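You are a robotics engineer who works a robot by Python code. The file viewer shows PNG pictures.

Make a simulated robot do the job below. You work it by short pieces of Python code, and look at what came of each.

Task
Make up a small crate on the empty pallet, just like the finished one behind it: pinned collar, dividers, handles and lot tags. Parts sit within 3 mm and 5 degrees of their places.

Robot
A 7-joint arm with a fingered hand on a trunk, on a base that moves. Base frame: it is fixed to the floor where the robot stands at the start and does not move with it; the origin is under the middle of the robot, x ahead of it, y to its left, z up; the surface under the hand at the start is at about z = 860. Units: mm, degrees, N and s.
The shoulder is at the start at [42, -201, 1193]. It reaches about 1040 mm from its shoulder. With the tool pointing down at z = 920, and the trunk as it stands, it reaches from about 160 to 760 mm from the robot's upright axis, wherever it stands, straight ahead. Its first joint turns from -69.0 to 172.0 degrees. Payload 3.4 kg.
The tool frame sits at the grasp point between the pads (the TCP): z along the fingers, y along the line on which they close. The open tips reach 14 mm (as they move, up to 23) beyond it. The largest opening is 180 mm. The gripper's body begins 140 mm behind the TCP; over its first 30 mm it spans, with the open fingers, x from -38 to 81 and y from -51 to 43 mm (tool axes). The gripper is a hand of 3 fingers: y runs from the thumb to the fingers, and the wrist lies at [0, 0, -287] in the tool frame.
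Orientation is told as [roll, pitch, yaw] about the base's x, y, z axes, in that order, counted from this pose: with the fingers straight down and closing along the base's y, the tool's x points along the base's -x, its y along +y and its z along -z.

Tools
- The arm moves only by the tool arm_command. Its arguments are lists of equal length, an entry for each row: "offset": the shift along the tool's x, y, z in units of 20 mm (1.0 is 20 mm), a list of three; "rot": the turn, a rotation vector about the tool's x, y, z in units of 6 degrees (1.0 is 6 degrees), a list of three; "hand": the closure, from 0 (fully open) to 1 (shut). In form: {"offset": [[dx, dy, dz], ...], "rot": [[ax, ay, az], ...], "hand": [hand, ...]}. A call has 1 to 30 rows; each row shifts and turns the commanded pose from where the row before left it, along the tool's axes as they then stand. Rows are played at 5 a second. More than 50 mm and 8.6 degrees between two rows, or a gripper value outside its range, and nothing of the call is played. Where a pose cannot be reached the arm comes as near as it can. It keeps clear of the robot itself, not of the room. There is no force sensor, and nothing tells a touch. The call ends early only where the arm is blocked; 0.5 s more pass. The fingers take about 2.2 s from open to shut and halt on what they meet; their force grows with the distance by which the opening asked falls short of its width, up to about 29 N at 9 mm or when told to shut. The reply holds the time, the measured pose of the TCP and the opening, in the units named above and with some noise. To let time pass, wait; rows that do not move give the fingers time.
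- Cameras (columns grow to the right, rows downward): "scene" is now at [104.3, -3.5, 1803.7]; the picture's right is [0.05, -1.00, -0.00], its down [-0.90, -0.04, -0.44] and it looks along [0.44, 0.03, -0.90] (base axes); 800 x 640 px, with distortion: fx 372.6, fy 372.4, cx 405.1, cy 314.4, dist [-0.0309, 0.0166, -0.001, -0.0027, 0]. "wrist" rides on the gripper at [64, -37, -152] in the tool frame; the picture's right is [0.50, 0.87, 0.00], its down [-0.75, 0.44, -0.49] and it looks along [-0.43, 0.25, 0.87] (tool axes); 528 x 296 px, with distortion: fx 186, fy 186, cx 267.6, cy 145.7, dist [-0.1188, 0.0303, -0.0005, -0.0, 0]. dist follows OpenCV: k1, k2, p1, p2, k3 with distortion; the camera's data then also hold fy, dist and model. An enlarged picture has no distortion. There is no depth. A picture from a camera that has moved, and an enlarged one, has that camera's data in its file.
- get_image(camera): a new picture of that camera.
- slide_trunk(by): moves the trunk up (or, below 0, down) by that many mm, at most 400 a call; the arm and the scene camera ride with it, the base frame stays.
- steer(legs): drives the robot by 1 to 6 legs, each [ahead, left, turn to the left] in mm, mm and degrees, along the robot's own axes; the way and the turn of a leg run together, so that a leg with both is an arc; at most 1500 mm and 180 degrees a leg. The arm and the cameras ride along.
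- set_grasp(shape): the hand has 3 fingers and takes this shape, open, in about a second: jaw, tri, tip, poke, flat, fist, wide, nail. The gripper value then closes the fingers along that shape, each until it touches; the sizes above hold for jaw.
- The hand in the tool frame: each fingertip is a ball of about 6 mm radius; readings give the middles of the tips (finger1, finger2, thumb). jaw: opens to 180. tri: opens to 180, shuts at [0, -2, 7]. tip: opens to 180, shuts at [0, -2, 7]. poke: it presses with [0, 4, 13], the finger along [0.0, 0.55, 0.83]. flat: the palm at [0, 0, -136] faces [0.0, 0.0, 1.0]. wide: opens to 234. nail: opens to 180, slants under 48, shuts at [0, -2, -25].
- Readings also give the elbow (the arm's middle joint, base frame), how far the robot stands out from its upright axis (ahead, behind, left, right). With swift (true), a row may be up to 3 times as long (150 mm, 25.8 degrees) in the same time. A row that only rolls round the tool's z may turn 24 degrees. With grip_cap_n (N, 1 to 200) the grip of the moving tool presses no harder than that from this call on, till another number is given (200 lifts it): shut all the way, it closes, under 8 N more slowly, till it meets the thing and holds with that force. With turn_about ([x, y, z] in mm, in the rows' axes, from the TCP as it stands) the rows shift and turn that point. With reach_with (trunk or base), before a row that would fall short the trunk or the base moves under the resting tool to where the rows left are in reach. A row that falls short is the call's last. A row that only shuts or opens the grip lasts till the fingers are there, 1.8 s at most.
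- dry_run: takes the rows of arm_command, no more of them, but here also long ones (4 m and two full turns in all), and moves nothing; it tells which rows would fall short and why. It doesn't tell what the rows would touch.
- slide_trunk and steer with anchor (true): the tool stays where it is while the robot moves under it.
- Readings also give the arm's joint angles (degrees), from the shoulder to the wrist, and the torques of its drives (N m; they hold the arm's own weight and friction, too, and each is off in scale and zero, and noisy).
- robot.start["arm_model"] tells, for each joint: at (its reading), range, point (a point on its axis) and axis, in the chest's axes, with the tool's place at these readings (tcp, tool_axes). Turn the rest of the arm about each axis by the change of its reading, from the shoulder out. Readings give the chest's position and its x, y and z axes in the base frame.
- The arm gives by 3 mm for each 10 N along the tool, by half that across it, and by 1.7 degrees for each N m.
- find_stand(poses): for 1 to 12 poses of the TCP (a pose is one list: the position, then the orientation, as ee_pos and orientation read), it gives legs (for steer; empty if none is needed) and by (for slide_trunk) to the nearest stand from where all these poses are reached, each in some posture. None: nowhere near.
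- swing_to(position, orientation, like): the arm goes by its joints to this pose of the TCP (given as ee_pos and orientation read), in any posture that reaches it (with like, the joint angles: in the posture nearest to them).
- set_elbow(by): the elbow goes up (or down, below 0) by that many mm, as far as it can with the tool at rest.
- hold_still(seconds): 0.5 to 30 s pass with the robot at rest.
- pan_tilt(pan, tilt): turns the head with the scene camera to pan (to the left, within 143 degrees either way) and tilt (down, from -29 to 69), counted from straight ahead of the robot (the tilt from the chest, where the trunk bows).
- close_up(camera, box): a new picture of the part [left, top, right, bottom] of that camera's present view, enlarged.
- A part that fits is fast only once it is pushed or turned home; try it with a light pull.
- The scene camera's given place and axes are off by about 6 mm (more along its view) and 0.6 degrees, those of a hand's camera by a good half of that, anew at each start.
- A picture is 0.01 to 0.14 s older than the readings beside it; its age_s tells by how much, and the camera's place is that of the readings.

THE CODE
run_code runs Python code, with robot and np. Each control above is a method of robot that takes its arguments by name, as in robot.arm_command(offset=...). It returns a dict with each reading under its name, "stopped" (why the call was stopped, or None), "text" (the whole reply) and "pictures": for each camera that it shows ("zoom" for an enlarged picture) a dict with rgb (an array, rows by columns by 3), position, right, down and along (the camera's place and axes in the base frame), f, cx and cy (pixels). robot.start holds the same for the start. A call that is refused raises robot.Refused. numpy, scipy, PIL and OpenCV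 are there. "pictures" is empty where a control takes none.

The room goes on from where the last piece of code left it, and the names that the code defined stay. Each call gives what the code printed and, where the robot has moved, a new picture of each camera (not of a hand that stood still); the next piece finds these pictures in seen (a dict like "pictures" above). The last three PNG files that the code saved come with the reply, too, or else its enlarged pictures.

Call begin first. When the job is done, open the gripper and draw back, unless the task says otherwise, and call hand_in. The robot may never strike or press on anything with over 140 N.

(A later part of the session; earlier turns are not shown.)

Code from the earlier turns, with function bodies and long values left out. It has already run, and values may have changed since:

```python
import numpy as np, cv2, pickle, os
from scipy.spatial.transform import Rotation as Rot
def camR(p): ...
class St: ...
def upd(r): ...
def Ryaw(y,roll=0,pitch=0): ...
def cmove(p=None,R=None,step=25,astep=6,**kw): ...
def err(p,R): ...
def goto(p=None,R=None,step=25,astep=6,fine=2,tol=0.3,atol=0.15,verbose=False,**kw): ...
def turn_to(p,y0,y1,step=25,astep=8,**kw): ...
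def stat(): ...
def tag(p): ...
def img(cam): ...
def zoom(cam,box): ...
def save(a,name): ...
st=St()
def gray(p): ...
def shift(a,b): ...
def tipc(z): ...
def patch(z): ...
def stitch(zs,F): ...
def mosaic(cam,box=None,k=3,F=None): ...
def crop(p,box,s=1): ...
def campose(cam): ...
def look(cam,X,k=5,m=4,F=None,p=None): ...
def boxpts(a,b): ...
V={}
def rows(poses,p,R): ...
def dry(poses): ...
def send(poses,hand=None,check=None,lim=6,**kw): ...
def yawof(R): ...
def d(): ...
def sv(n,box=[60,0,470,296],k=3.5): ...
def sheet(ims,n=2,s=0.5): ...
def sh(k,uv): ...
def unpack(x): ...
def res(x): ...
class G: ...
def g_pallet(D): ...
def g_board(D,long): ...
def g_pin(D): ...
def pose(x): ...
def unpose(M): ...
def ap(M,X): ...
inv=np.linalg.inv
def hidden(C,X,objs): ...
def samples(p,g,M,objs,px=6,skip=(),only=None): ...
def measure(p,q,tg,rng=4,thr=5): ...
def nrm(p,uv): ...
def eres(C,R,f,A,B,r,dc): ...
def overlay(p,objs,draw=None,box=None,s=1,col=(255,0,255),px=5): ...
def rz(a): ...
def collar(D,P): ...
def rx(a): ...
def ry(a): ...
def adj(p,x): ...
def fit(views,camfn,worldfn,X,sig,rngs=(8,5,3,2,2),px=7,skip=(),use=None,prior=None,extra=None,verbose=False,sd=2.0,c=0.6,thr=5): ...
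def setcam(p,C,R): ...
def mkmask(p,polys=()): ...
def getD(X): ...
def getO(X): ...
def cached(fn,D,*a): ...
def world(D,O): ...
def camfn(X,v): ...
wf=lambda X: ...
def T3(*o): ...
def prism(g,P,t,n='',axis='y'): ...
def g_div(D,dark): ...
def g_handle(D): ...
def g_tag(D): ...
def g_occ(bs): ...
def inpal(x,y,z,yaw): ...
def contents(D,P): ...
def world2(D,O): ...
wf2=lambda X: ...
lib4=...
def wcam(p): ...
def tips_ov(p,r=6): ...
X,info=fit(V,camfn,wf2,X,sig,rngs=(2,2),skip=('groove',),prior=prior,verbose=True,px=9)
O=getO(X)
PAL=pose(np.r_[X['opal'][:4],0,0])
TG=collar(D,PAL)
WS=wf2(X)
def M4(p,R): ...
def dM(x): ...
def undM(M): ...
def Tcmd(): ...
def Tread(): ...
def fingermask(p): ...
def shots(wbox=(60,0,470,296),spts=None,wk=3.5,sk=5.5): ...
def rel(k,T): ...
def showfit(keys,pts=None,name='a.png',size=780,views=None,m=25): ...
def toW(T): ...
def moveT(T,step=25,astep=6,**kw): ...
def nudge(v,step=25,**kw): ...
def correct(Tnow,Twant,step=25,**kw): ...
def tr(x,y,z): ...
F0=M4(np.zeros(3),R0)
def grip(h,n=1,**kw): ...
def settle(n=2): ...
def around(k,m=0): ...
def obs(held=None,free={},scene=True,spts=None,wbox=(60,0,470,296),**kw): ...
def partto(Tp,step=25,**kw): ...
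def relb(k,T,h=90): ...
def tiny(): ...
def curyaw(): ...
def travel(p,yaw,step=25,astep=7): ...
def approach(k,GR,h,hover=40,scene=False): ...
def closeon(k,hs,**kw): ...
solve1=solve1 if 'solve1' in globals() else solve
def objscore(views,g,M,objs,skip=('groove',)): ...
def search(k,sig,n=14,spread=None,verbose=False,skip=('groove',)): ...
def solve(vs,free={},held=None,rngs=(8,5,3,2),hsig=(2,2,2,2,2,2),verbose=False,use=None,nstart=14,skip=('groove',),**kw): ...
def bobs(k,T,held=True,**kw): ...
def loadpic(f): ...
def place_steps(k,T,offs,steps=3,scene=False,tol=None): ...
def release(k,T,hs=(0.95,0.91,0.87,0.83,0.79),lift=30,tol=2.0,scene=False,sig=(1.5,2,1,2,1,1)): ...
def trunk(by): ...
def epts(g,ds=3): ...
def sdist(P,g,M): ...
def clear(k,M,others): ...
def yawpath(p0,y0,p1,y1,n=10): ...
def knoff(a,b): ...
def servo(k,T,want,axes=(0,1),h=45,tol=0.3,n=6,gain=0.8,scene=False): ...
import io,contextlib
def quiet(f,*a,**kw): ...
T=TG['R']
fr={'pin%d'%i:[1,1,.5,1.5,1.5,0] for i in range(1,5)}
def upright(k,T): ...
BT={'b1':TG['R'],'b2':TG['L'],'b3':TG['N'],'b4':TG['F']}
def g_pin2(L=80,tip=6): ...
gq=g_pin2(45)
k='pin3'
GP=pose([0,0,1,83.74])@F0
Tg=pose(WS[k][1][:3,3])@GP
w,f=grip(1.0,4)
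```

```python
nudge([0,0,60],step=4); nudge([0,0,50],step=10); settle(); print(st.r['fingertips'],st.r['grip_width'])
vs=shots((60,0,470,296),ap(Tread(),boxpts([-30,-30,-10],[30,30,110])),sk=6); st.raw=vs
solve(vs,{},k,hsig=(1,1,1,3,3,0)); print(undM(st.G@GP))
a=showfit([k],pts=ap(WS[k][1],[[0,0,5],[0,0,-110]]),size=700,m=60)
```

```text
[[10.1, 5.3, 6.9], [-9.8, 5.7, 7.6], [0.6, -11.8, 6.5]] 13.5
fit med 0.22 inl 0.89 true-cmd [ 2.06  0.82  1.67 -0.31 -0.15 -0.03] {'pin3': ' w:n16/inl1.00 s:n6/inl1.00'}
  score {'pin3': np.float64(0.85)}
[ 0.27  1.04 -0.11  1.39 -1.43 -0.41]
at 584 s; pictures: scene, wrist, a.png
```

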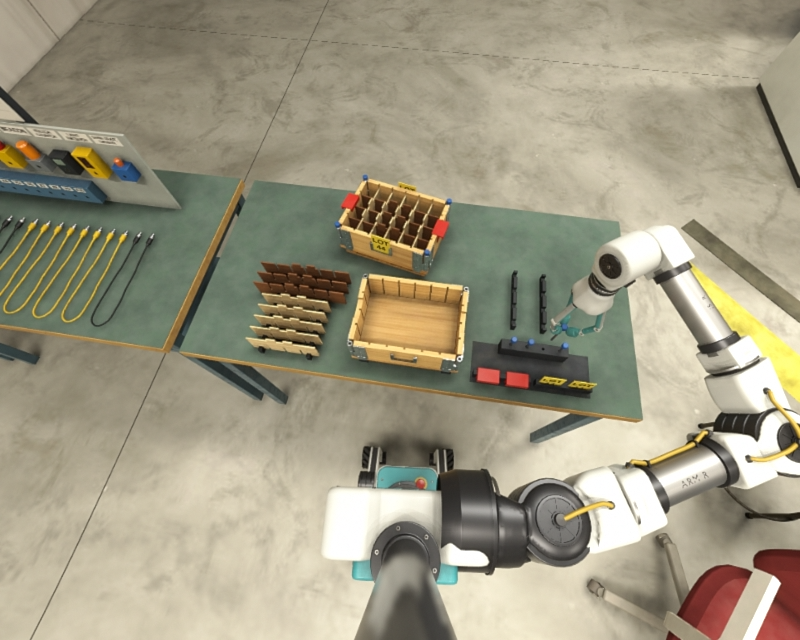

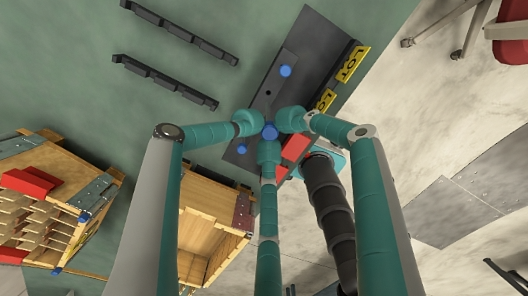

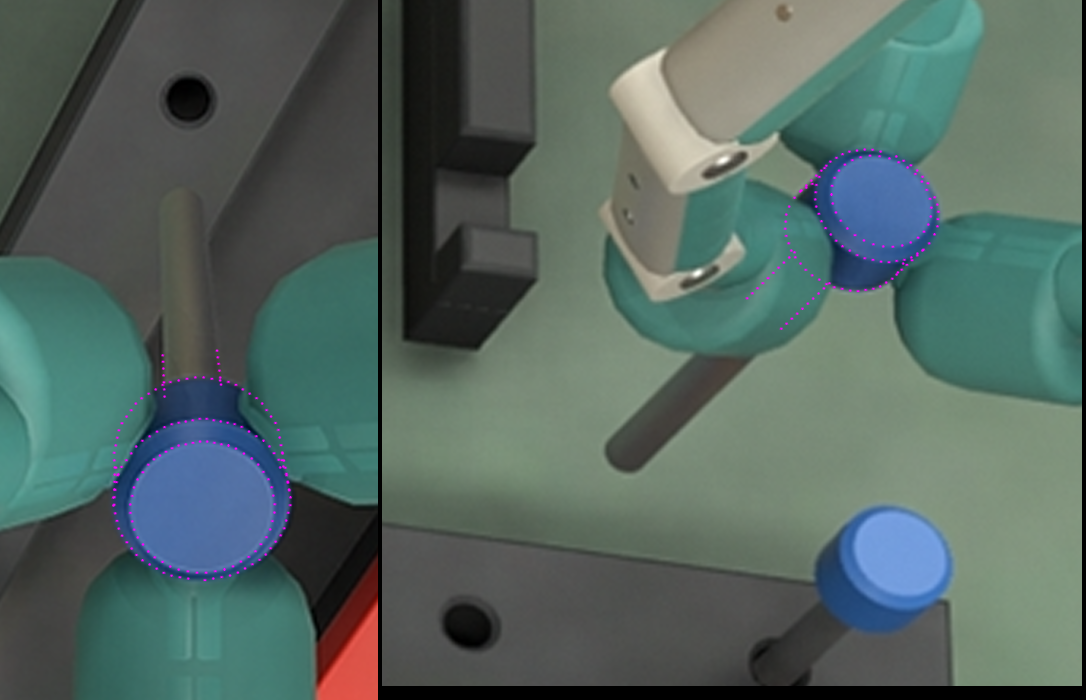

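```python
def g_pin2(L=80):
    g=G(); g.circ(0,0,1.5,6.45,n='ptop'); g.circ(0,0,0,7.95,n='ptop'); g.cyl(0,0,-10,0,7.95,n='phead'); g.circ(0,0,-10.1,7.95,n='pbot')
    g.cyl(0,0,-L,-17,2.95,n='shaft'); g.occ(np.array([-7.3,-3,-10]),np.array([7.3,3,1.5])); g.occ(np.array([-3,-7.3,-10]),np.array([3,7.3,1.5]))
    g.circ(0,0,-L,2.95,n='tip',N=8); g.occ(np.array([-3.1,-1.4,-L+.3]),np.array([3.1,1.4,-17])); g.occ(np.array([-1.4,-3.1,-L+.3]),np.array([1.4,3.1,-17]))
    return g.done()
vs_=st.vs; M0=WS[k][1]
cf=lambda Y,v:(vs_[v]['position'],camR(vs_[v]))
for L0 in (76,82,88):
    Y,info=fit(vs_,cf,lambda Y:{k:(g_pin2(float(Y['L'])),M0@dM(Y['h']))},{'h':np.zeros(6),'L':np.array(float(L0))},{'h':np.array([1,1,1,3,3,0]),'L':np.array(10.)},rngs=(6,4,3,2,2),px=2.5,thr=3,sd=1)
    print(Y,info['n'],info['inl'],info['S'])
gq=g_pin2(float(Y['L'])); WS[k]=(gq,M0@dM(Y['h']))
a=showfit([k],pts=ap(WS[k][1],[[0,0,5],[0,0,-95]]),size=500,m=40)
```

```text
{'h': array([ 0.03,  0.02,  0.04, -0.25,  0.38,  0.  ]), 'L': array(83.93)} 117 0.9401709401709402 {'h': array([0.06, 0.07, 0.16, 0.21, 0.18, 0.  ]), 'L': array(1.01)}
{'h': array([ 0.04,  0.02,  0.06, -0.41,  0.22,  0.  ]), 'L': array(90.95)} 135 0.9629629629629629 {'h': array([0.06, 0.07, 0.16, 0.1 , 0.09, 0.  ]), 'L': array(0.45)}
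{'h': array([ 0.03,  0.02,  0.05, -0.41,  0.22,  0.  ]), 'L': array(90.94)} 133 0.9473684210526315 {'h': array([0.06, 0.07, 0.16, 0.1 , 0.09, 0.  ]), 'L': array(0.45)}
at 584 s; pictures: a.png
```

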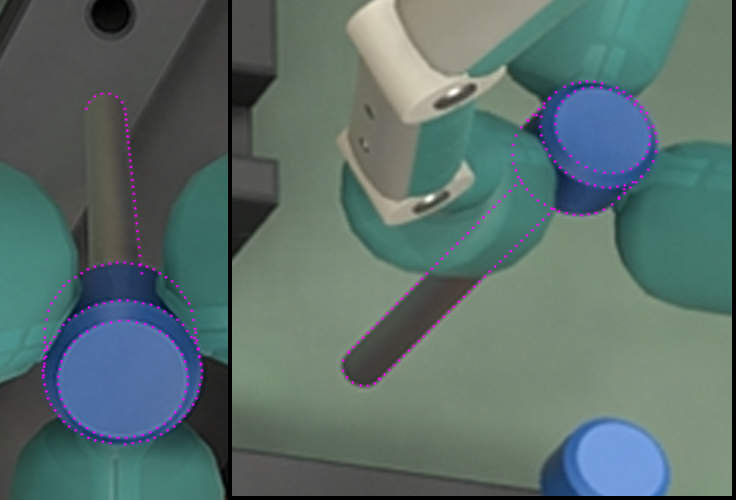

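```python
gq=g_pin2(91); gq.px=2.5
for j in WS:
    if j.startswith(('pin','mp')): WS[j]=(gq if j==k else g_pin2(45),WS[j][1])
st.G=inv(st.T)@WS[k][1]
lib4=lib4.replace("    C=p['position']; E=ap(M","    px=getattr(g,'px',px)\n    C=p['position']; E=ap(M"); open('lib4.py','w').write(lib4); exec(lib4)
def hinge(sx,sy):
    s='b2' if sy>0 else 'b1'; l='b4' if sx>0 else 'b3'; nom=ap(PAL,[sx*104,sy*144,45])
    pa=min([ap(WS[s][1],[t*104,1,-45]) for t in(-1,1)],key=lambda q:np.linalg.norm(q-nom)); pb=min([ap(WS[l][1],[t*144,1,-45]) for t in(-1,1)],key=lambda q:np.linalg.norm(q-nom))
    c=pa*.65+pb*.35; return pose([c[0],c[1],PAL[2,3]+101.6,0])
def pinobs(k,H,scene=True):
    quiet(obs,k,hsig=(1,1,1,2,2,0),scene=scene,spts=np.r_[ap(H,boxpts([-70,-70,-100],[70,70,0])),around(k)],sk=6) if False else None
    vs=shots((60,0,470,296),ap(inv(st.B),np.r_[ap(H,boxpts([-90,-90,-100],[90,90,0])),around(k)]) if scene else None,sk=6); st.raw=vs
    with contextlib.redirect_stdout(io.StringIO()): solve(vs,{},k,hsig=(1,1,1,2,2,0),thr=4)
    print('  head',rel(k,H)[:5],'tip',relb(k,H,91)[:2],'G',undM(st.G@GP)[:5],'sc',st.sc[k],'med %.2f'%st.info['med'],st.q[k])
def pinto(k,H,z,step=5):
    Tw=M4(ap(H,[0,0,z]),Rot.align_vectors([[0,0,1]],[WS[k][1][:3,2]])[0].as_matrix()@WS[k][1][:3,:3])
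    correct(WS[k][1],Tw,step=step,astep=1.5); settle()
H=hinge(1,1); print(ap(inv(PAL),H[:3,3]))
nudge([0,0,50]); cmove([520,-50,1125],step=22); 
Tw=pose(np.r_[ap(H,[0,0,100]),0]); partto(Tw,step=15); partto(Tw@tr(0,0,-14),step=6); settle(); pinobs(k,H)
showfit([k,'b2','b4'],pts=ap(H,[[0,0,95],[0,0,-40],[15,15,-15],[-15,-15,-15]]),size=600,m=40);
```

```text
[104.41 144.1  101.6 ]
  head [ 2.26  3.35 88.28 -0.12  3.13] tip [-2.72  3.16] G [ 0.03 -0.71 -0.58 -2.38 -0.32] sc 0.89 med 0.18  w:n63/inl1.00 s:n45/inl0.98
at 596 s; pictures: scene, wrist, a.png
```

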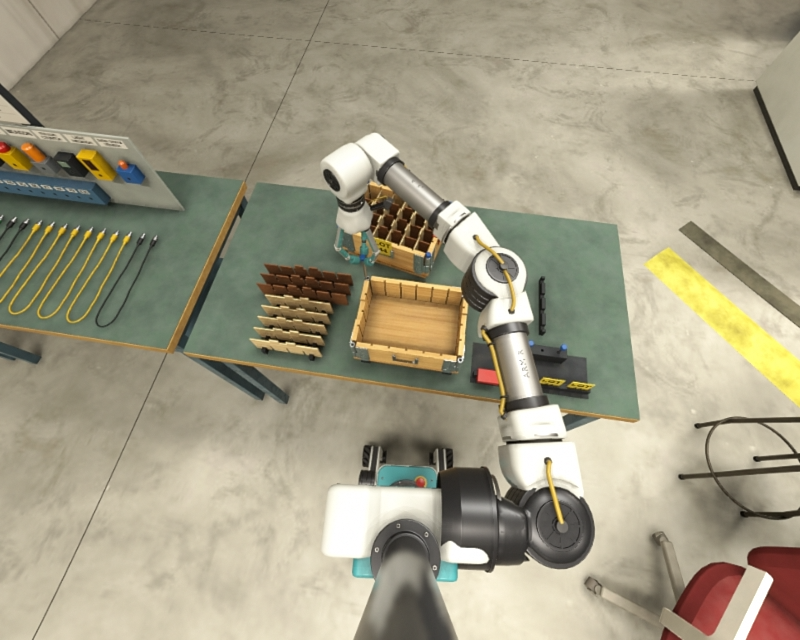

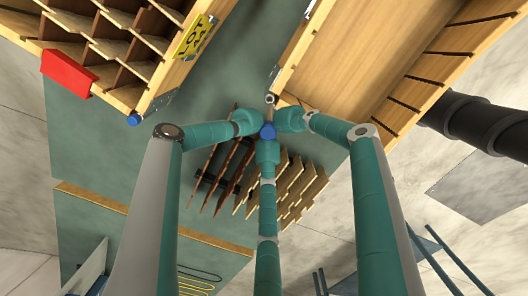

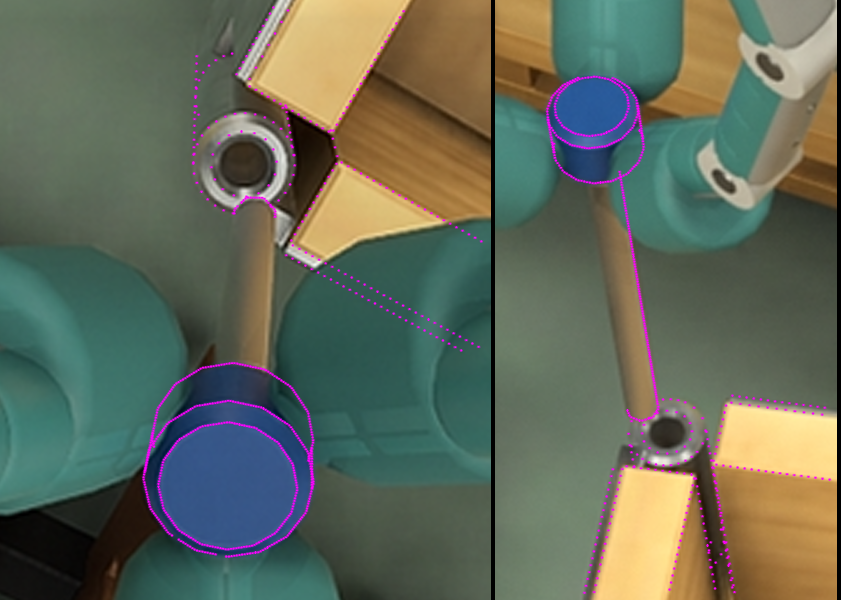

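```python
gq.B[4]=[[-2.8,-1.4,-90.7],[2.8,1.4,-17]]; gq.B[5]=[[-1.4,-2.8,-90.7],[1.4,2.8,-17]]
print(gq.B)
pinto(k,H,83); pinobs(k,H)
pinto(k,H,80); pinobs(k,H); tiny()
```

```text
[[[ -5.41  -5.41 -10.  ]
  [  5.41   5.41   0.  ]]

 [[ -2.01  -2.01 -91.  ]
  [  2.01   2.01 -17.  ]]

 [[ -7.3   -3.   -10.  ]
  [  7.3    3.     1.5 ]]

 [[ -3.    -7.3  -10.  ]
  [  3.     7.3    1.5 ]]

 [[ -2.8   -1.4  -90.7 ]
  [  2.8    1.4  -17.  ]]

 [[ -1.4   -2.8  -90.7 ]
  [  1.4    2.8  -17.  ]]]
  head [-0.49 -1.26 82.36  0.84 -0.2 ] tip [-0.17  0.08] G [ 0.31 -0.6  -0.45 -1.81 -1.37] sc 0.85 med 0.19  w:n104/inl0.97 s:n74/inl0.96
  head [ 0.61  0.54 80.45 -0.25 -0.21] tip [0.95 0.14] G [ 0.29 -0.58 -0.48 -1.78 -1.24] sc 0.88 med 0.18  w:n104/inl0.96 s:n72/inl1.00
at 599 s; pictures: scene, wrist, a.png
```

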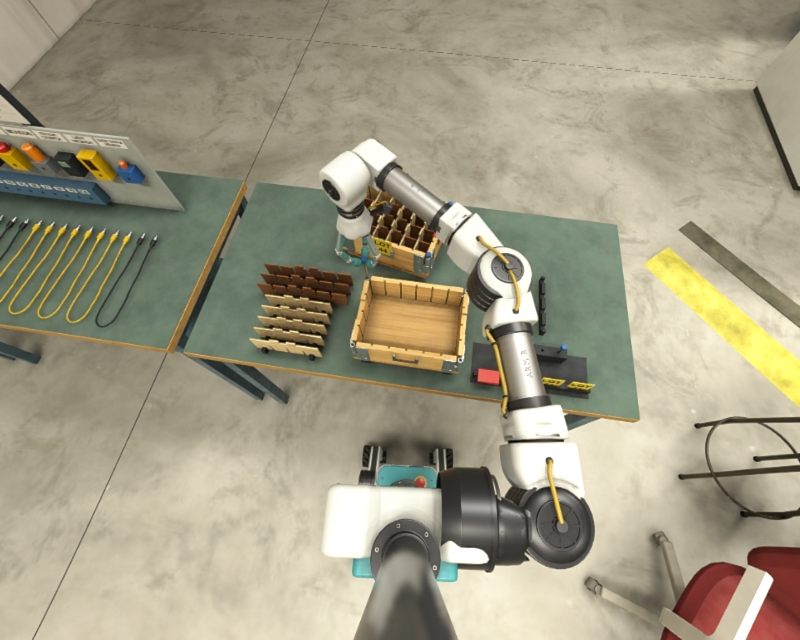

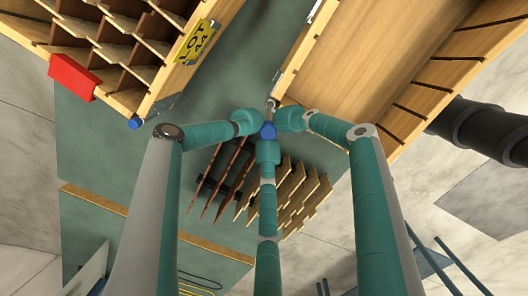

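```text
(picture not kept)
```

```python
def pinfeed(k,H,z,step=2.5,g=0.7):
    r=rel(k,H); t=relb(k,H,91); e=(r[:2]+t[:2])/2 if r[2]>76 else r[:2]
    nudge([-g*e[0],-g*e[1],z-r[2]],step=step); settle(); pinobs(k,H)
    return abs(rel(k,H)[2]-z)<1.8 and st.sc[k]>0.5
for z_ in (68,42,28):
    ok=pinfeed(k,H,z_); print(ok,st.r['joint torques'])
    if not ok: break
showfit([k,'b2','b4'],pts=ap(H,[[0,0,45],[0,0,-60],[15,15,-15],[-15,-15,-15]]),size=500,m=40);
```

```text
head [-0.67  0.13 68.39 -0.45 -0.33] tip [-0.15 -0.59] G [ 0.19 -0.44 -0.43 -1.65 -1.05] sc 0.85 med 0.19  w:n90/inl0.99 s:n61/inl1.00
True [32.86, 0.0, 11.1, -0.55, 0.8, -0.11, -0.03]
  head [ 0.85 -0.18 41.03 -0.18  0.25] tip [ 0.45 -0.46] G [ 0.2  -0.47 -0.38 -2.24 -1.25] sc 0.87 med 0.19  w:n68/inl0.96 s:n37/inl0.97
True [33.15, 0.03, 10.96, -0.57, 0.75, -0.12, -0.01]
  head [ 0.25  0.47 27.69 -0.32 -0.08] tip [ 0.37 -0.04] G [-0.03  0.06 -0.45 -1.87 -1.13] sc 0.86 med 0.19  w:n55/inl0.98 s:n25/inl1.00
True [33.33, 0.58, 11.1, -0.23, 0.7, -0.12, 0.0]
at 607 s; pictures: scene, wrist, a.png
```

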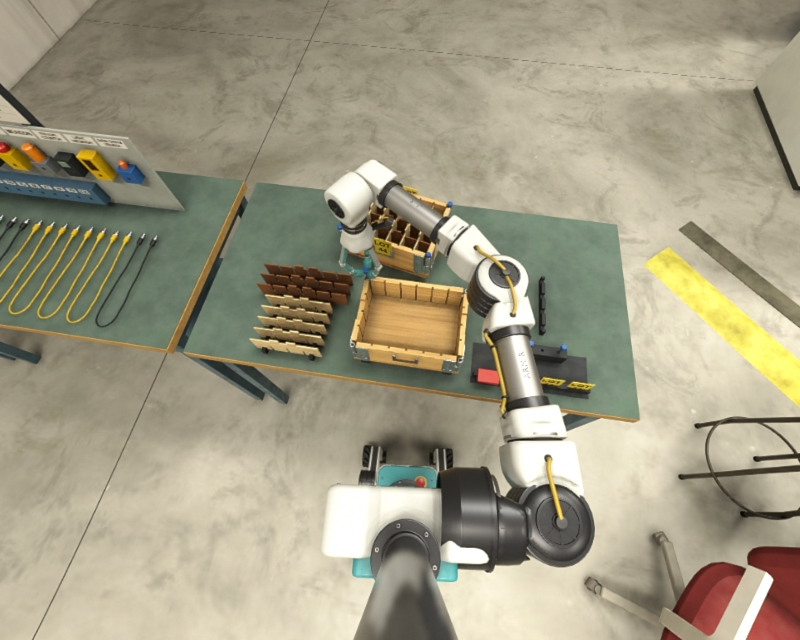

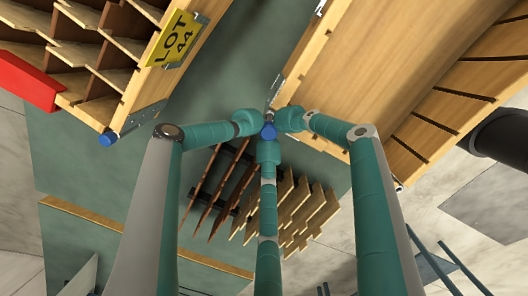

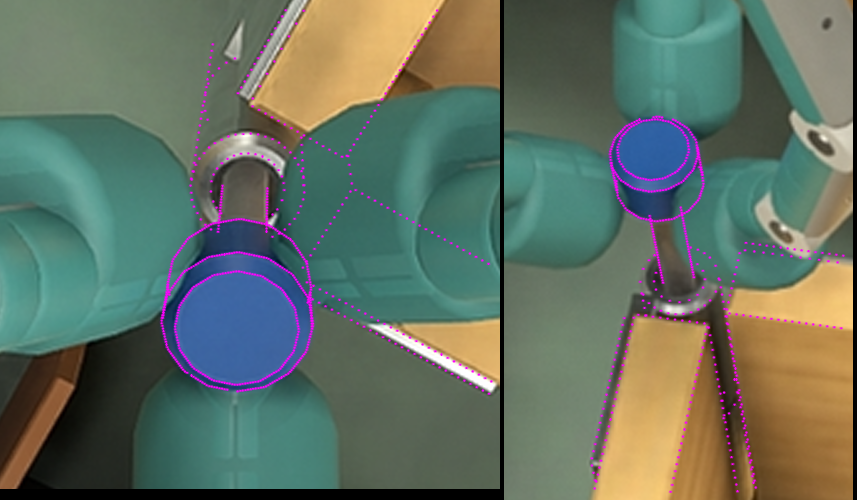

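```python
ok=pinfeed(k,H,3,step=3); print(ok)
def pinfree(k,H):
    vs=shots((60,0,470,296),ap(inv(st.B),ap(H,boxpts([-90,-90,-100],[90,90,20]))),sk=6); st.raw=vs
    with contextlib.redirect_stdout(io.StringIO()): solve(vs,{k:[1,1,3,1,1,0]},thr=4)
    print('  free head',rel(k,H)[:5],'sc',st.sc[k],'med %.2f'%st.info['med'],st.q[k])
if ok:
    for h in (0.9,0.86,0.83): grip(h,2)
    settle(); nudge([0,0,25],step=5); settle(); WS[k]=(gq,M4(H[:3,3],WS[k][1][:3,:3])); pinfree(k,H)
showfit([k,'b2','b4'],pts=ap(H,[[0,0,25],[0,0,-60],[15,15,-15],[-15,-15,-15]]),size=500,m=40);
```

```text
head [-0.49 -0.95  2.51 -0.79 -0.4 ] tip [ 0.15 -2.2 ] G [-0.08  0.16 -0.28 -1.51 -0.66] sc 0.89 med 0.21  w:n52/inl1.00 s:n17/inl0.94
True
  free head [-0.1  -0.84 -0.14 -0.05  0.1 ] sc 0.75 med 0.19  w:n128/inl0.97 s:n59/inl0.85
at 616 s; pictures: scene, wrist, a.png
```

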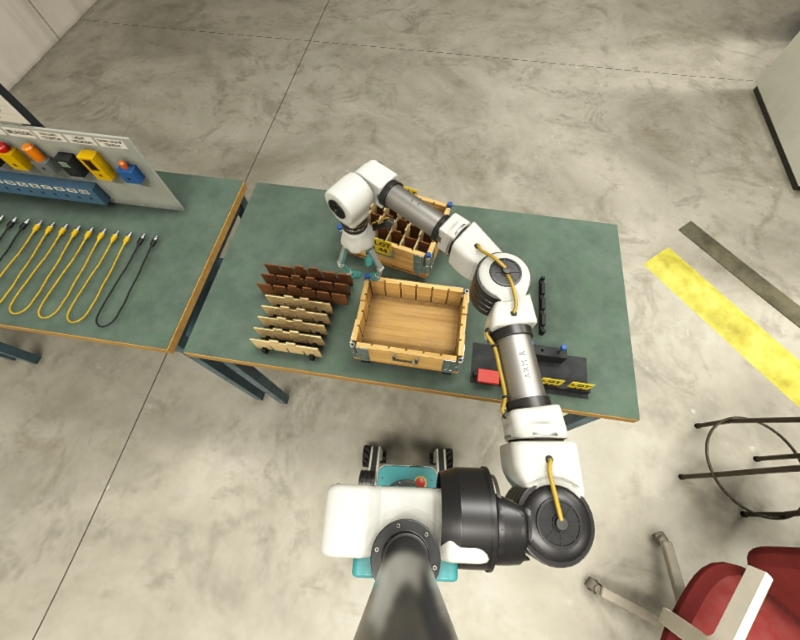

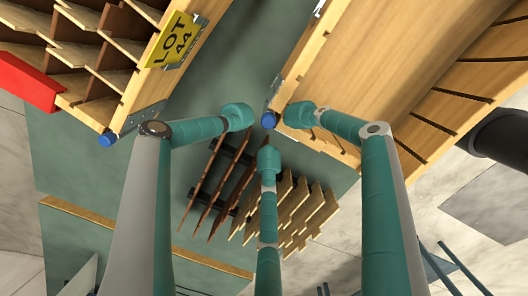

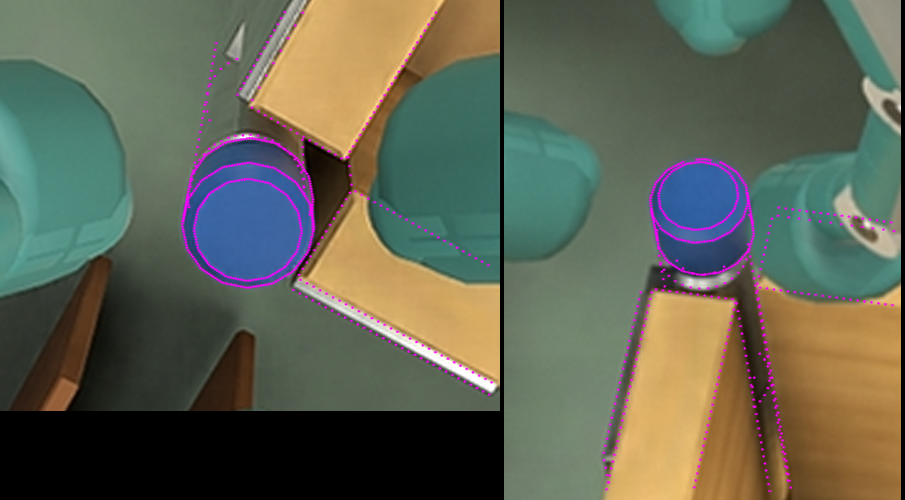

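```python
gq45=g_pin2(45); gq45.px=2.5
def pinpick(k):
    WS[k]=(gq45,WS[k][1]); P=WS[k][1][:3,3].copy()
    if st.cp[2]<1050: nudge([0,0,1060-st.cp[2]])
    grip(0.85); travel([P[0]+20,P[1]+40,1050],83.74); moveT(tr(0,0,32)@pose(P)@GP,step=15); settle()
    quiet(obs,None,{k:[1.5,1.5,.3,1.5,1.5,0]},scene=False,nstart=24,thr=4); print('  pin',WS[k][1][:3,3]-O[k][:3],st.sc); assert st.sc[k]>0.6
    P=WS[k][1][:3,3]*.6+O[k][:3]*.4; Tg=pose(P)@GP
    correct(st.T,Tg,step=6); settle(); quiet(obs,None,{},scene=False); e=undM(inv(Tg)@st.T); print('  at',e)
    if np.abs(e[:3]).max()>0.9: correct(st.T,Tg,step=1); settle()
    grip(1.0,1,grip_cap_n=12); w,f=grip(1.0,4); print('  closed',w,f.tolist()); assert 10<w<19
    nudge(O[k][:3]*[1,1,0]-P*[1,1,0]); nudge([0,0,60],step=4); nudge([0,0,50],step=10); settle()
    WS[k]=(gq,WS[k][1]); st.G=inv(GP); pinobs(k,pose(np.r_[st.p,0])); assert st.sc[k]>0.6
def pinhover(k,H):
    nudge([0,0,50]); p=ap(H,[0,0,115]); cmove((p+st.cp)/2,step=20)
    Tw=M4(ap(H,[0,0,100]),Rot.align_vectors([[0,0,1]],[WS[k][1][:3,2]])[0].as_matrix()@WS[k][1][:3,:3])
    partto(Tw,step=15); partto(tr(0,0,-12)@Tw,step=6); settle(); pinobs(k,H); assert st.sc[k]>0.6
    for z_ in (83,81,81,81):
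        pinto(k,H,z_); pinobs(k,H); assert st.sc[k]>0.6
        if np.linalg.norm(relb(k,H,91)[:2])<1.1 and np.linalg.norm(rel(k,H)[3:5])<1.0: return True
def pininsert(k,H):
    for z_ in (68,42,28,3):
        assert pinfeed(k,H,z_),'pin did not advance'
    for h in (0.9,0.86,0.83): grip(h,2)
    settle(); nudge([0,0,25],step=5); settle(); WS[k]=(gq,M4(H[:3,3],WS[k][1][:3,:3])); pinfree(k,H)
    assert st.sc[k]>0.5 and abs(rel(k,H)[2])<1.5
k='pin4'; H=hinge(-1,1)
pinpick(k); print(pinhover(k,H))
showfit([k,'b2','b3'],pts=ap(H,[[0,0,95],[0,0,-40],[15,15,-15],[-15,-15,-15]]),size=500,m=40);
```

```text
pin [0.02 0.01 0.01] {'pin4': np.float64(0.91)}

  at [ 1.04  0.79 -0.05 -0.25  0.01 -0.15]
  closed 13.3 [[10.8, 6.7, 7.6], [-8.8, 5.2, 6.5], [0.1, -11.3, 6.1]]
  head [ 0.05 -1.37  0.32  0.14 -0.13] tip [ 0.26 -1.16] G [ 1.26  0.08 -0.31 -0.03 -0.04] sc 0.83 med 0.22  w:n103/inl0.96 s:n60/inl0.97
  head [-0.11  1.39 87.15 -0.19  0.22] tip [-0.47  1.08] G [ 1.27 -0.35 -0.19 -0.34  0.31] sc 0.83 med 0.20  w:n116/inl0.98 s:n46/inl0.87
  head [ 0.32 -0.08 84.13 -0.28  0.19] tip [ 0.01 -0.51] G [ 1.3  -0.36 -0.28 -0.28  0.38] sc 0.85 med 0.20  w:n116/inl0.96 s:n50/inl0.92
True
at 653 s; pictures: scene, wrist, a.png
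```

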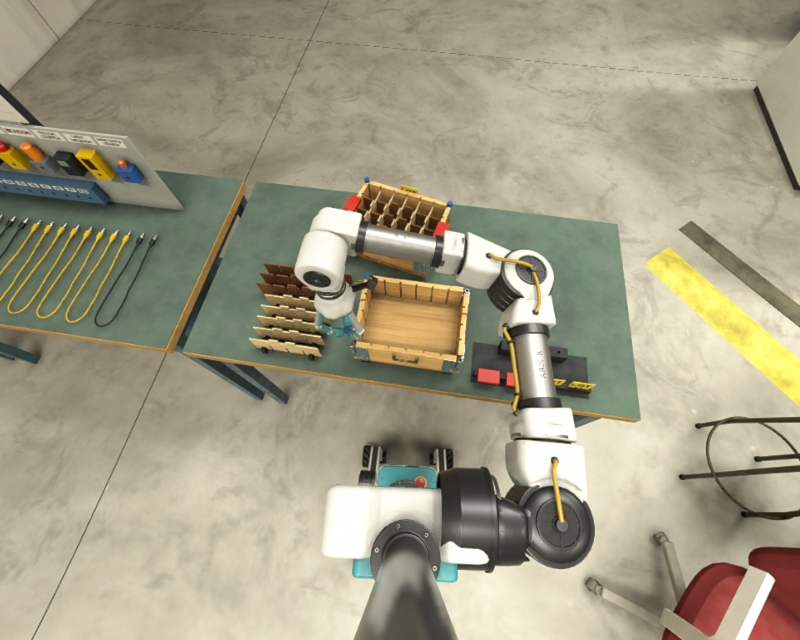

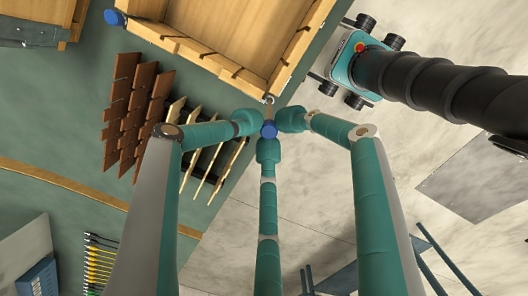

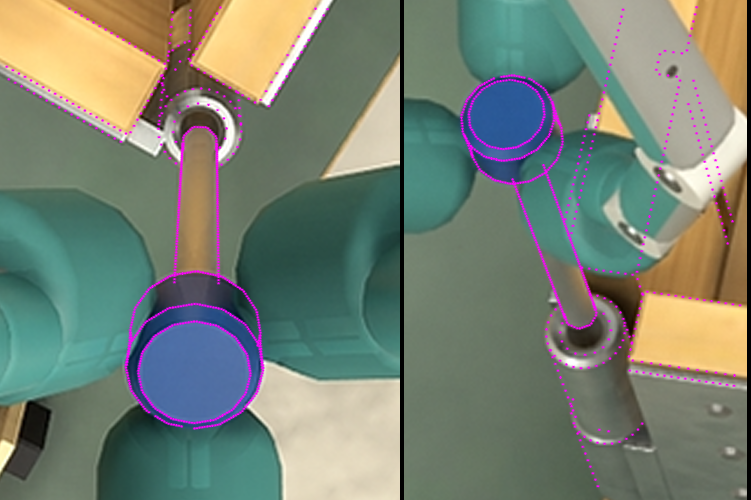

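```python
def refit_boards(js=('b1','b2','b3','b4'),held=None,hsig=(1,1,1,2,2,0)):
    with contextlib.redirect_stdout(io.StringIO()): solve(st.raw,{j:[.6,.6,0,0,0,.25] for j in js},held,hsig=hsig,thr=4)
    for j in js: print('  ',j,rel(j,BT[j])[[0,1,5]],st.sc[j],st.q[j])
refit_boards(('b2','b3'),k); H=hinge(-1,1); print(relb(k,H,91),knoff('b2',['b3','b4']))
pininsert(k,H); tiny()
```

```text
b2 [ 0.44 -0.26  0.16] 0.7  w:n314/inl0.91 s:n95/inl0.87
   b3 [ 0.19 -0.47 -0.  ] 0.77  w:n173/inl0.95 s:n240/inl0.85
[ 0.04 -0.51 84.1  -0.29  0.19  0.15] [array([-0.04, -0.74]), array([ 0.11, -0.12])]
  head [ 1.26 -0.04 68.32 -0.22  0.43] tip [ 0.58 -0.39] G [ 1.3  -0.4  -0.28 -0.53  0.33] sc 0.86 med 0.20  w:n101/inl0.96 s:n38/inl0.87
  head [-0.21  0.27 42.24  0.27 -0.1 ] tip [-0.06  0.71] G [ 1.42 -0.27 -0.31 -0.07 -0.21] sc 0.88 med 0.20  w:n83/inl0.95 s:n24/inl0.96
  head [-0.14  0.01 28.42  0.37 -0.35] tip [0.42 0.6 ] G [ 1.37 -0.31 -0.35  0.19 -0.32] sc 0.88 med 0.21  w:n70/inl0.97 s:n23/inl0.91
  head [ 0.29  0.43  3.54 -0.06 -0.39] tip [0.92 0.34] G [ 1.43 -0.44 -0.64  0.25  0.21] sc 0.9 med 0.26  w:n57/inl0.96 s:n25/inl0.92
  free head [ 0.16  0.34  0.07  0.04 -0.27] sc 0.83 med 0.22  w:n145/inl0.97 s:n61/inl0.82
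at 672 s; pictures: scene, wrist, a.png
```

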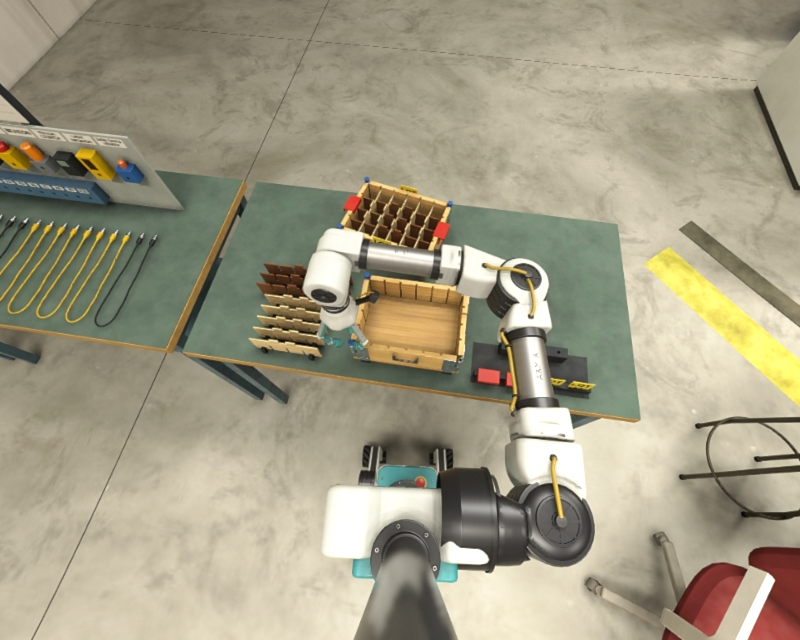

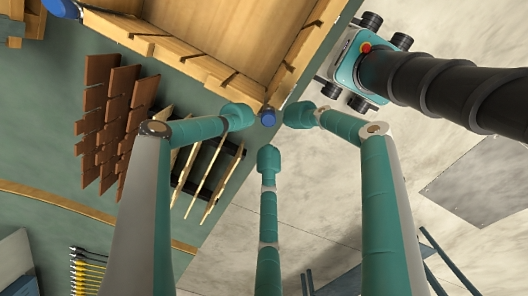

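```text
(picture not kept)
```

```python
k='pin1'; H=hinge(1,-1)
pinpick(k); ok=pinhover(k,H); print(ok); assert ok
refit_boards(('b1','b4'),k); H=hinge(1,-1); print(relb(k,H,91),knoff('b1',['b3','b4'])); assert np.linalg.norm(relb(k,H,91)[:2])<1.4
pininsert(k,H); tiny()
```

```text
pin [-2.42  0.91 -0.02] {'pin1': np.float64(0.88)}

  at [-0.37 -0.26 -0.96  0.14 -0.13 -0.16]
  closed 10.7 [[11.0, 6.1, 7.5], [-10.1, 5.9, 7.1], [-0.2, -11.3, 6.8]]
  head [-1.6   0.62 -0.04 -0.34 -0.3 ] tip [-1.12  0.08] G [ 0.6   1.18 -1.13  0.66 -0.14] sc 0.73 med 0.21  w:n112/inl0.99 s:n67/inl0.96
  head [ 0.14  2.09 90.08 -0.58 -1.32] tip [2.23 1.16] G [ 0.57  1.34 -1.57  1.59  0.14] sc 0.87 med 0.22  w:n128/inl0.98 s:n82/inl0.96
  head [ 1.12 -0.13 83.11  0.14  3.28] tip [-4.09  0.11] G [ 0.5   0.4  -1.5  -1.32  0.37] sc 0.84 med 0.25  w:n118/inl0.98 s:n88/inl0.99
  head [ 0.84 -0.34 81.16  0.02 -0.93] tip [ 2.32 -0.32] G [ 0.5   0.88 -1.44 -0.39  0.37] sc 0.86 med 0.24  w:n124/inl0.99 s:n79/inl0.97
  head [-0.45  0.25 80.86  0.09 -0.36] tip [0.12 0.39] G [ 0.5   0.87 -1.46 -0.39  0.33] sc 0.84 med 0.24  w:n124/inl0.94 s:n81/inl0.98
True
   b1 [-0.32  0.37  0.23] 0.56  w:n102/inl0.79 s:n209/inl0.75
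   b4 [0.07 0.29 0.02] 0.8  w:n237/inl0.92 s:n137/inl0.93
[ 0.04  0.35 81.28  0.09 -0.34 -0.31] [array([-0.02,  0.12]), array([-0.14, -0.97])]
  head [ 0.27  0.56 68.21 -0.01 -0.07] tip [0.39 0.54] G [ 0.61  0.76 -1.82 -0.66  0.44] sc 0.85 med 0.26  w:n109/inl0.97 s:n70/inl0.96
  head [ 0.09  1.11 42.69 -0.21 -0.13] tip [0.29 0.77] G [ 0.94  0.83 -2.25 -0.59  0.61] sc 0.87 med 0.29  w:n91/inl0.98 s:n43/inl0.91
  head [-0.11 -0.33 28.08  0.78  0.15] tip [-0.35  0.92] G [ 0.99  0.83 -2.16 -1.   -0.33] sc 0.86 med 0.29  w:n76/inl1.00 s:n27/inl0.85
  head [-0.8   1.17  4.26 -0.18 -0.14] tip [-0.58  0.89] G [ 0.87  1.37 -2.75 -0.62  0.71] sc 0.86 med 0.34  w:n59/inl0.98 s:n14/inl0.93
  free head [-0.08 -0.71  0.18  0.27  0.07] sc 0.71 med 0.30  w:n142/inl0.89 s:n79/inl0.82
at 724 s; pictures: scene, wrist, a.png
```

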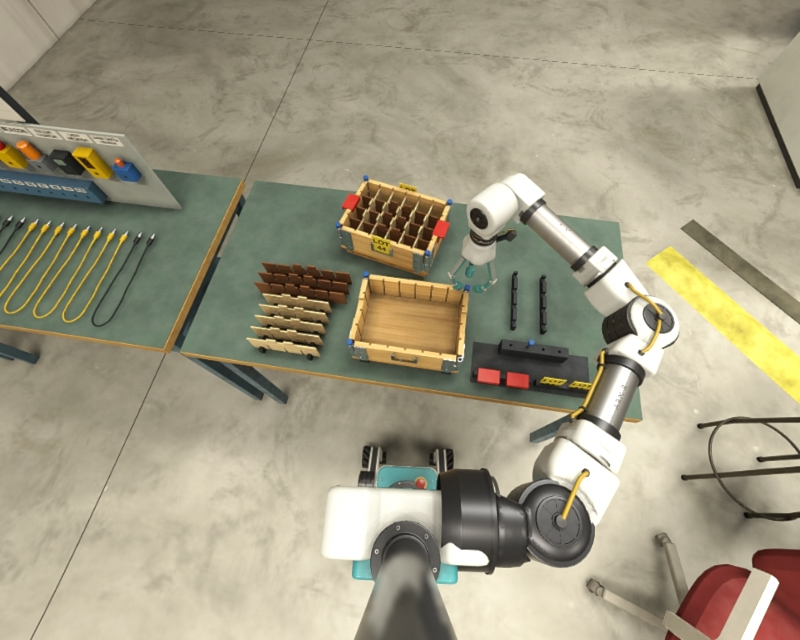

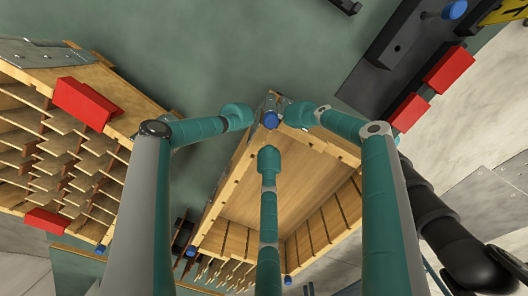

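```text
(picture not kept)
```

```python
refit_boards()
k='pin2'; H=hinge(-1,-1)
pinpick(k); ok=pinhover(k,H); print(ok); assert ok
refit_boards(('b1','b3'),k); H=hinge(-1,-1); print(relb(k,H,91),knoff('b1',['b3','b4'])); assert np.linalg.norm(relb(k,H,91)[:2])<1.4
pininsert(k,H); tiny()
```

```text
b1 [-0.36  0.24  0.2 ] 0.52  w:n148/inl0.92 s:n192/inl0.73
   b2 [ 0.49 -0.35  0.14] 0.63  w:n155/inl0.90 s:n0/inl0.00
   b3 [ 0.02 -0.66  0.06] 0.8  w:n134/inl0.96 s:n0/inl0.00
   b4 [ 0.08  0.32 -0.02] 0.78  w:n329/inl0.88 s:n118/inl0.95

  pin [-2.37  0.63  0.13] {'pin2': np.float64(0.87)}

  at [-1.43 -0.73  0.1   0.02  0.07 -0.23]
  closed 12.0 [[10.8, 6.2, 6.9], [-10.7, 5.8, 7.9], [-0.5, -9.9, 5.6]]
  head [-1.09 -0.15 -0.05 -0.37 -2.39] tip [ 2.71 -0.74] G [ 0.04  1.79 -1.78  2.    0.22] sc 0.82 med 0.18  w:n114/inl0.98 s:n58/inl0.95
  head [ 2.34  2.52 89.73  0.08  0.79] tip [1.09 2.65] G [-0.05  1.59 -1.33  1.16  0.24] sc 0.75 med 0.29  w:n126/inl0.98 s:n78/inl0.92
  head [-0.14 -0.29 83.23 -0.21 -0.04] tip [-0.08 -0.63] G [-0.09  1.61 -1.24  1.13  0.2 ] sc 0.83 med 0.30  w:n125/inl0.97 s:n69/inl0.97
True
   b1 [-0.27 -0.02  0.04] 0.65  w:n369/inl0.90 s:n68/inl0.71
   b3 [ 0.33 -0.56 -0.03] 0.77  w:n159/inl0.92 s:n235/inl0.90
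[-0.01 -0.87 83.03 -0.25 -0.05 -0.29] [array([-0.  ,  0.17]), array([-0.21, -0.39])]
  head [ 0.44 -0.75 67.76  0.07  0.49] tip [-0.33 -0.63] G [-0.13  1.4  -1.1   0.59 -0.04] sc 0.81 med 0.28  w:n109/inl0.96 s:n56/inl0.93
  head [ 0.32  0.07 42.59 -0.49  0.21] tip [-0.02 -0.7 ] G [-0.19  1.52 -1.18  0.89  0.48] sc 0.84 med 0.29  w:n92/inl0.98 s:n35/inl0.91
  head [ 0.13  1.1  26.89 -0.78  0.25] tip [-0.28 -0.14] G [-0.18  1.24 -1.22  0.87  0.78] sc 0.84 med 0.31  w:n75/inl0.95 s:n27/inl0.93
  head [-0.77 -0.87  4.04  0.23 -0.24] tip [-0.38 -0.5 ] G [ 0.24  1.48 -1.54  1.15 -0.29] sc 0.89 med 0.29  w:n59/inl1.00 s:n20/inl1.00
  free head [-0.64 -0.63 -0.26  0.57 -0.52] sc 0.81 med 0.29  w:n143/inl0.97 s:n76/inl0.83
at 771 s; pictures: scene, wrist, a.png
```

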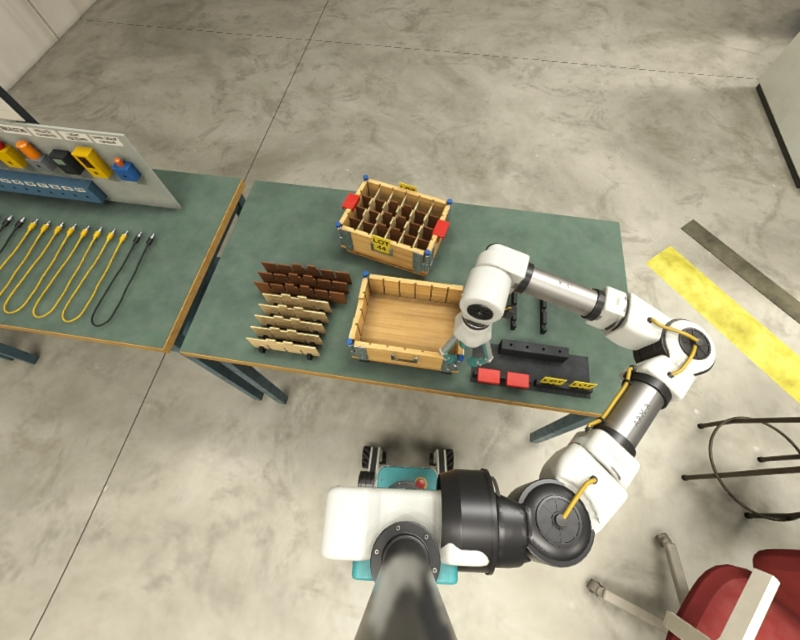

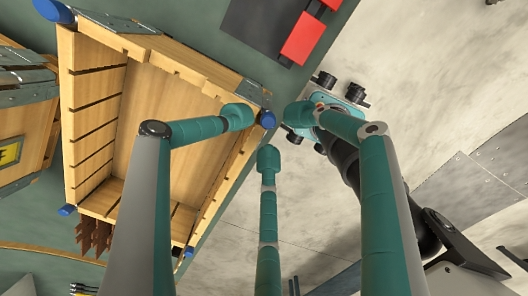

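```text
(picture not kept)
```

```python
nudge([0,0,40]); travel([480,-40,1090],83.74)
ps=[list(O[j][:3]+[0,0,dz])+[0,0,83.74] for j in('v1','v8') for dz in(5,150)]+[list(TG[j][:3,3]+[0,0,dz])+[0,0,y] for j,y in(('V0',173.74),('V4',173.74),('D0',83.74)) for dz in(5,110)]
print(robot.find_stand(poses=ps)['text'])
s0=loadpic('pics/004_zoom.png')
save(sheet([crop(V['w13'],[480,315,680,445],4),crop(V['w13'],[690,380,890,510],4),crop(s0,[480,130,680,330],2.6),crop(s0,[340,440,540,640],2.6)],2,1),'a.png')
pickle.dump((X,{j:WS[j][1] for j in WS}),open('state.pkl','wb'))
```

```text
legs: [[150.0, 225.0, 0.0]]
by: 0.0
at 775 s; pictures: scene, wrist, a.png
```

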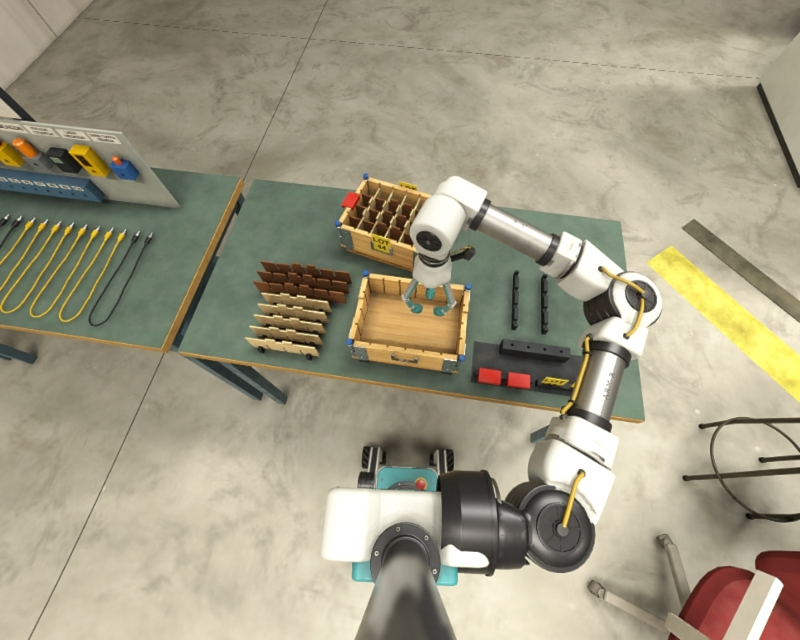

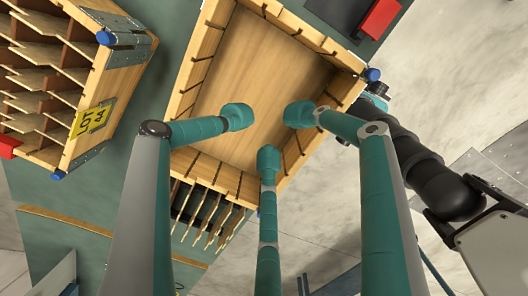

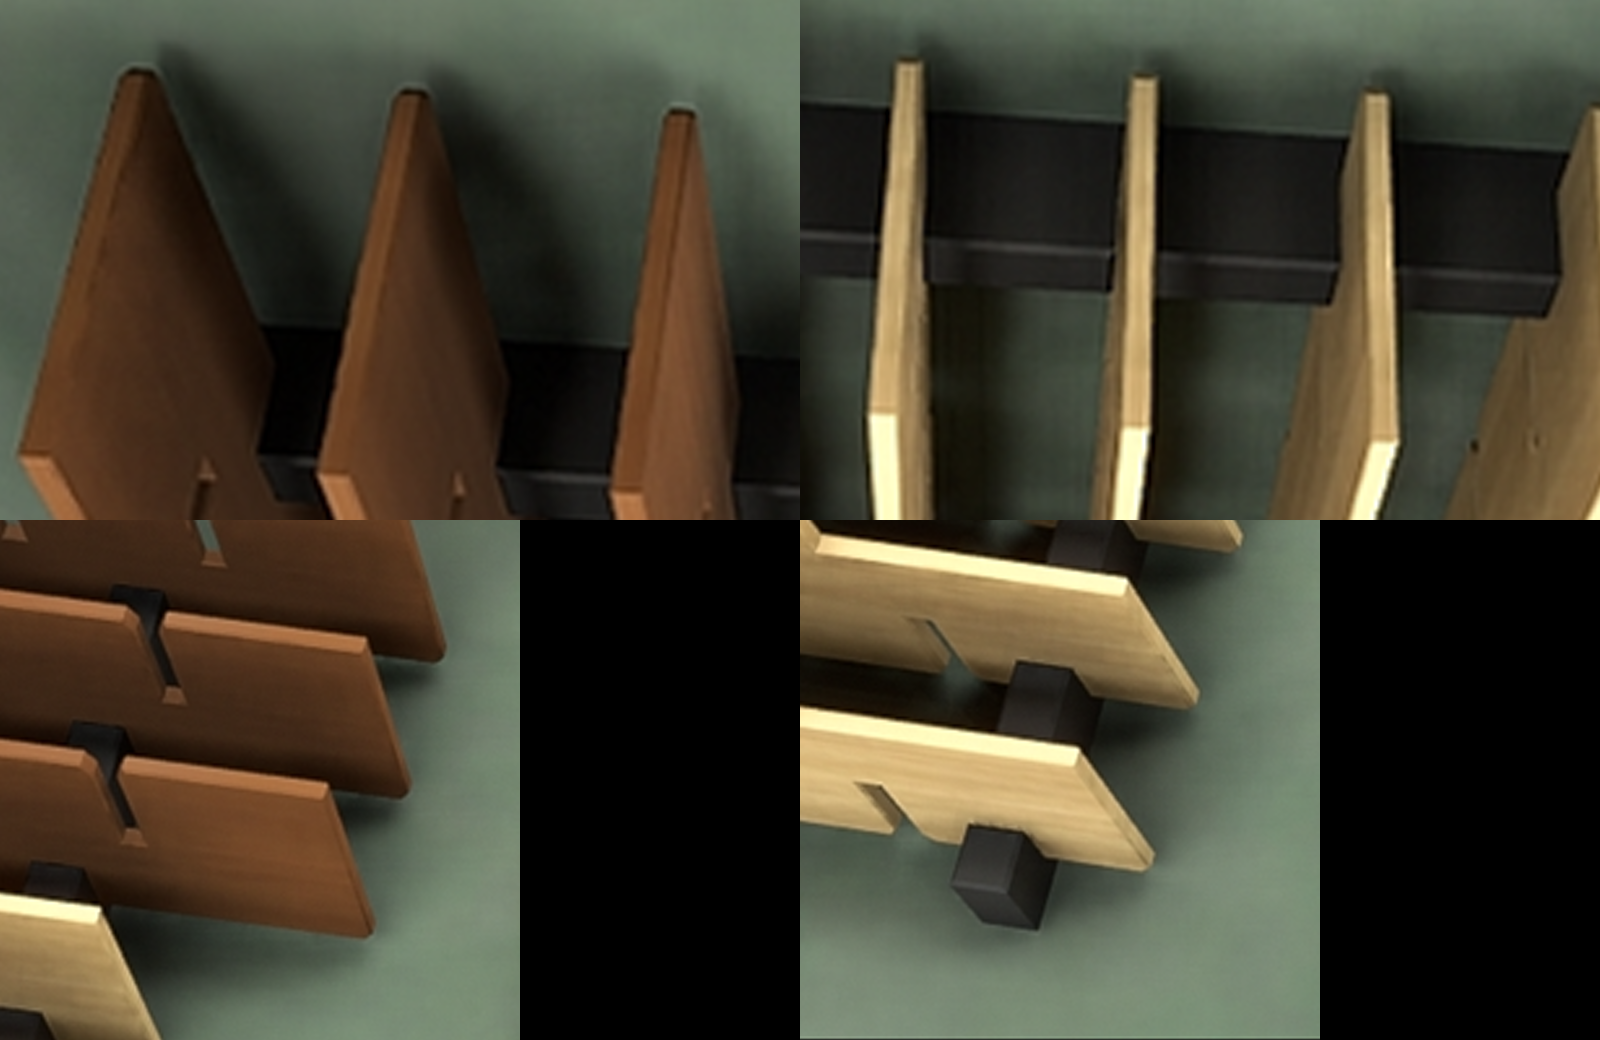

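```python
def basemove(legs):
    x0=st.r['robot x, y, heading']; d0=d()
    r=upd(robot.steer(legs=legs)); print(x0,'->',r['robot x, y, heading'],r['ee_pos'],r['orientation'],r['stopped'])
    upd(robot.hold_still(seconds=1)); st.cp=st.p-d0[:3]; st.cR=Rot.from_rotvec(-d0[3:],degrees=True).as_matrix()@st.R
nudge([0,0,20])
basemove([[30,260,0]])
settle(); stat(); print(st.r['text'])
vs=shots((60,0,470,296),boxpts([380,-150,900],[700,500,1000])); st.raw=vs
solve1(vs,rngs=(14,10,6,4,2,2),wsig=(4,4,4,.5,.5,.5),verbose=True); print(st.Y)
showfit(['b1','b2','b3','b4','v1','v8'],size=700);
```

```text
[0.1, -3.0, 0.2] -> [28.0, 267.4, -0.3] [509.8, 233.3, 1113.9] [-0.1, 0.7, 83.7] None
pos [ 510.4  213.4 1112.4] ori [0.0, -0.2, 83.7] meas-cmd [ 0.6 -1.2  1.8] w 30.0 J [96.2, 30.4, -80.4, 96.4, -84.3, 101.8, 73.1] T [28.14, -2.01, 13.33, -1.18, 0.92, -0.13, 0.05]
t: 780.1
ee_pos: [510.4, 213.4, 1112.4]
orientation: [0.0, -0.2, 83.7]
grip_width: 30.0
shape: jaw
fingertips: [[18.1, 11.3, 8.1], [-19.1, 11.0, 8.5], [0.0, -22.3, 6.1]]
joint angles: [96.2, 30.4, -80.4, 96.4, -84.3, 101.8, 73.1]
joint torques: [28.14, -2.01, 13.33, -1.18, 0.92, -0.13, 0.05]
elbow: [399.8, -110.5, 1328.3]
joints allow a turn about the tool's z of: [100.0, -240.0]
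trunk travel left (down, up): [-396.0, 147.0]
robot x, y, heading: [30.1, 259.2, -0.3]
stands out: [590.0, 275.0, 257.0, 453.0]
chest position: [39.0, 251.1, 1289.0]
chest axes: [[0.9998, -0.0032, -0.0195], [0.0033, 1.0, 0.0079], [0.0195, -0.008, 0.9998]]
head pan, tilt: [2.9, 64.0]
rng 14 n 6018 med 2.007 inl 0.38
rng 10 n 6406 med 1.122 inl 0.48
rng 6 n 6716 med 0.429 inl 0.7
rng 4 n 6758 med 0.278 inl 0.82
rng 2 n 6639 med 0.249 inl 0.88
rng 2 n 6646 med 0.245 inl 0.88
fit med 0.24 inl 0.88 true-cmd [ 0.18  7.21  2.37 -0.2   0.13  0.16] {}
{'cw': array([-3.  ,  7.79,  3.26,  0.32,  0.07,  0.04]), 'cs': array([-13.79,  -1.81,  -0.39,  -0.08,   0.29,  -0.22])}
at 780 s; pictures: scene, wrist, a.png
```

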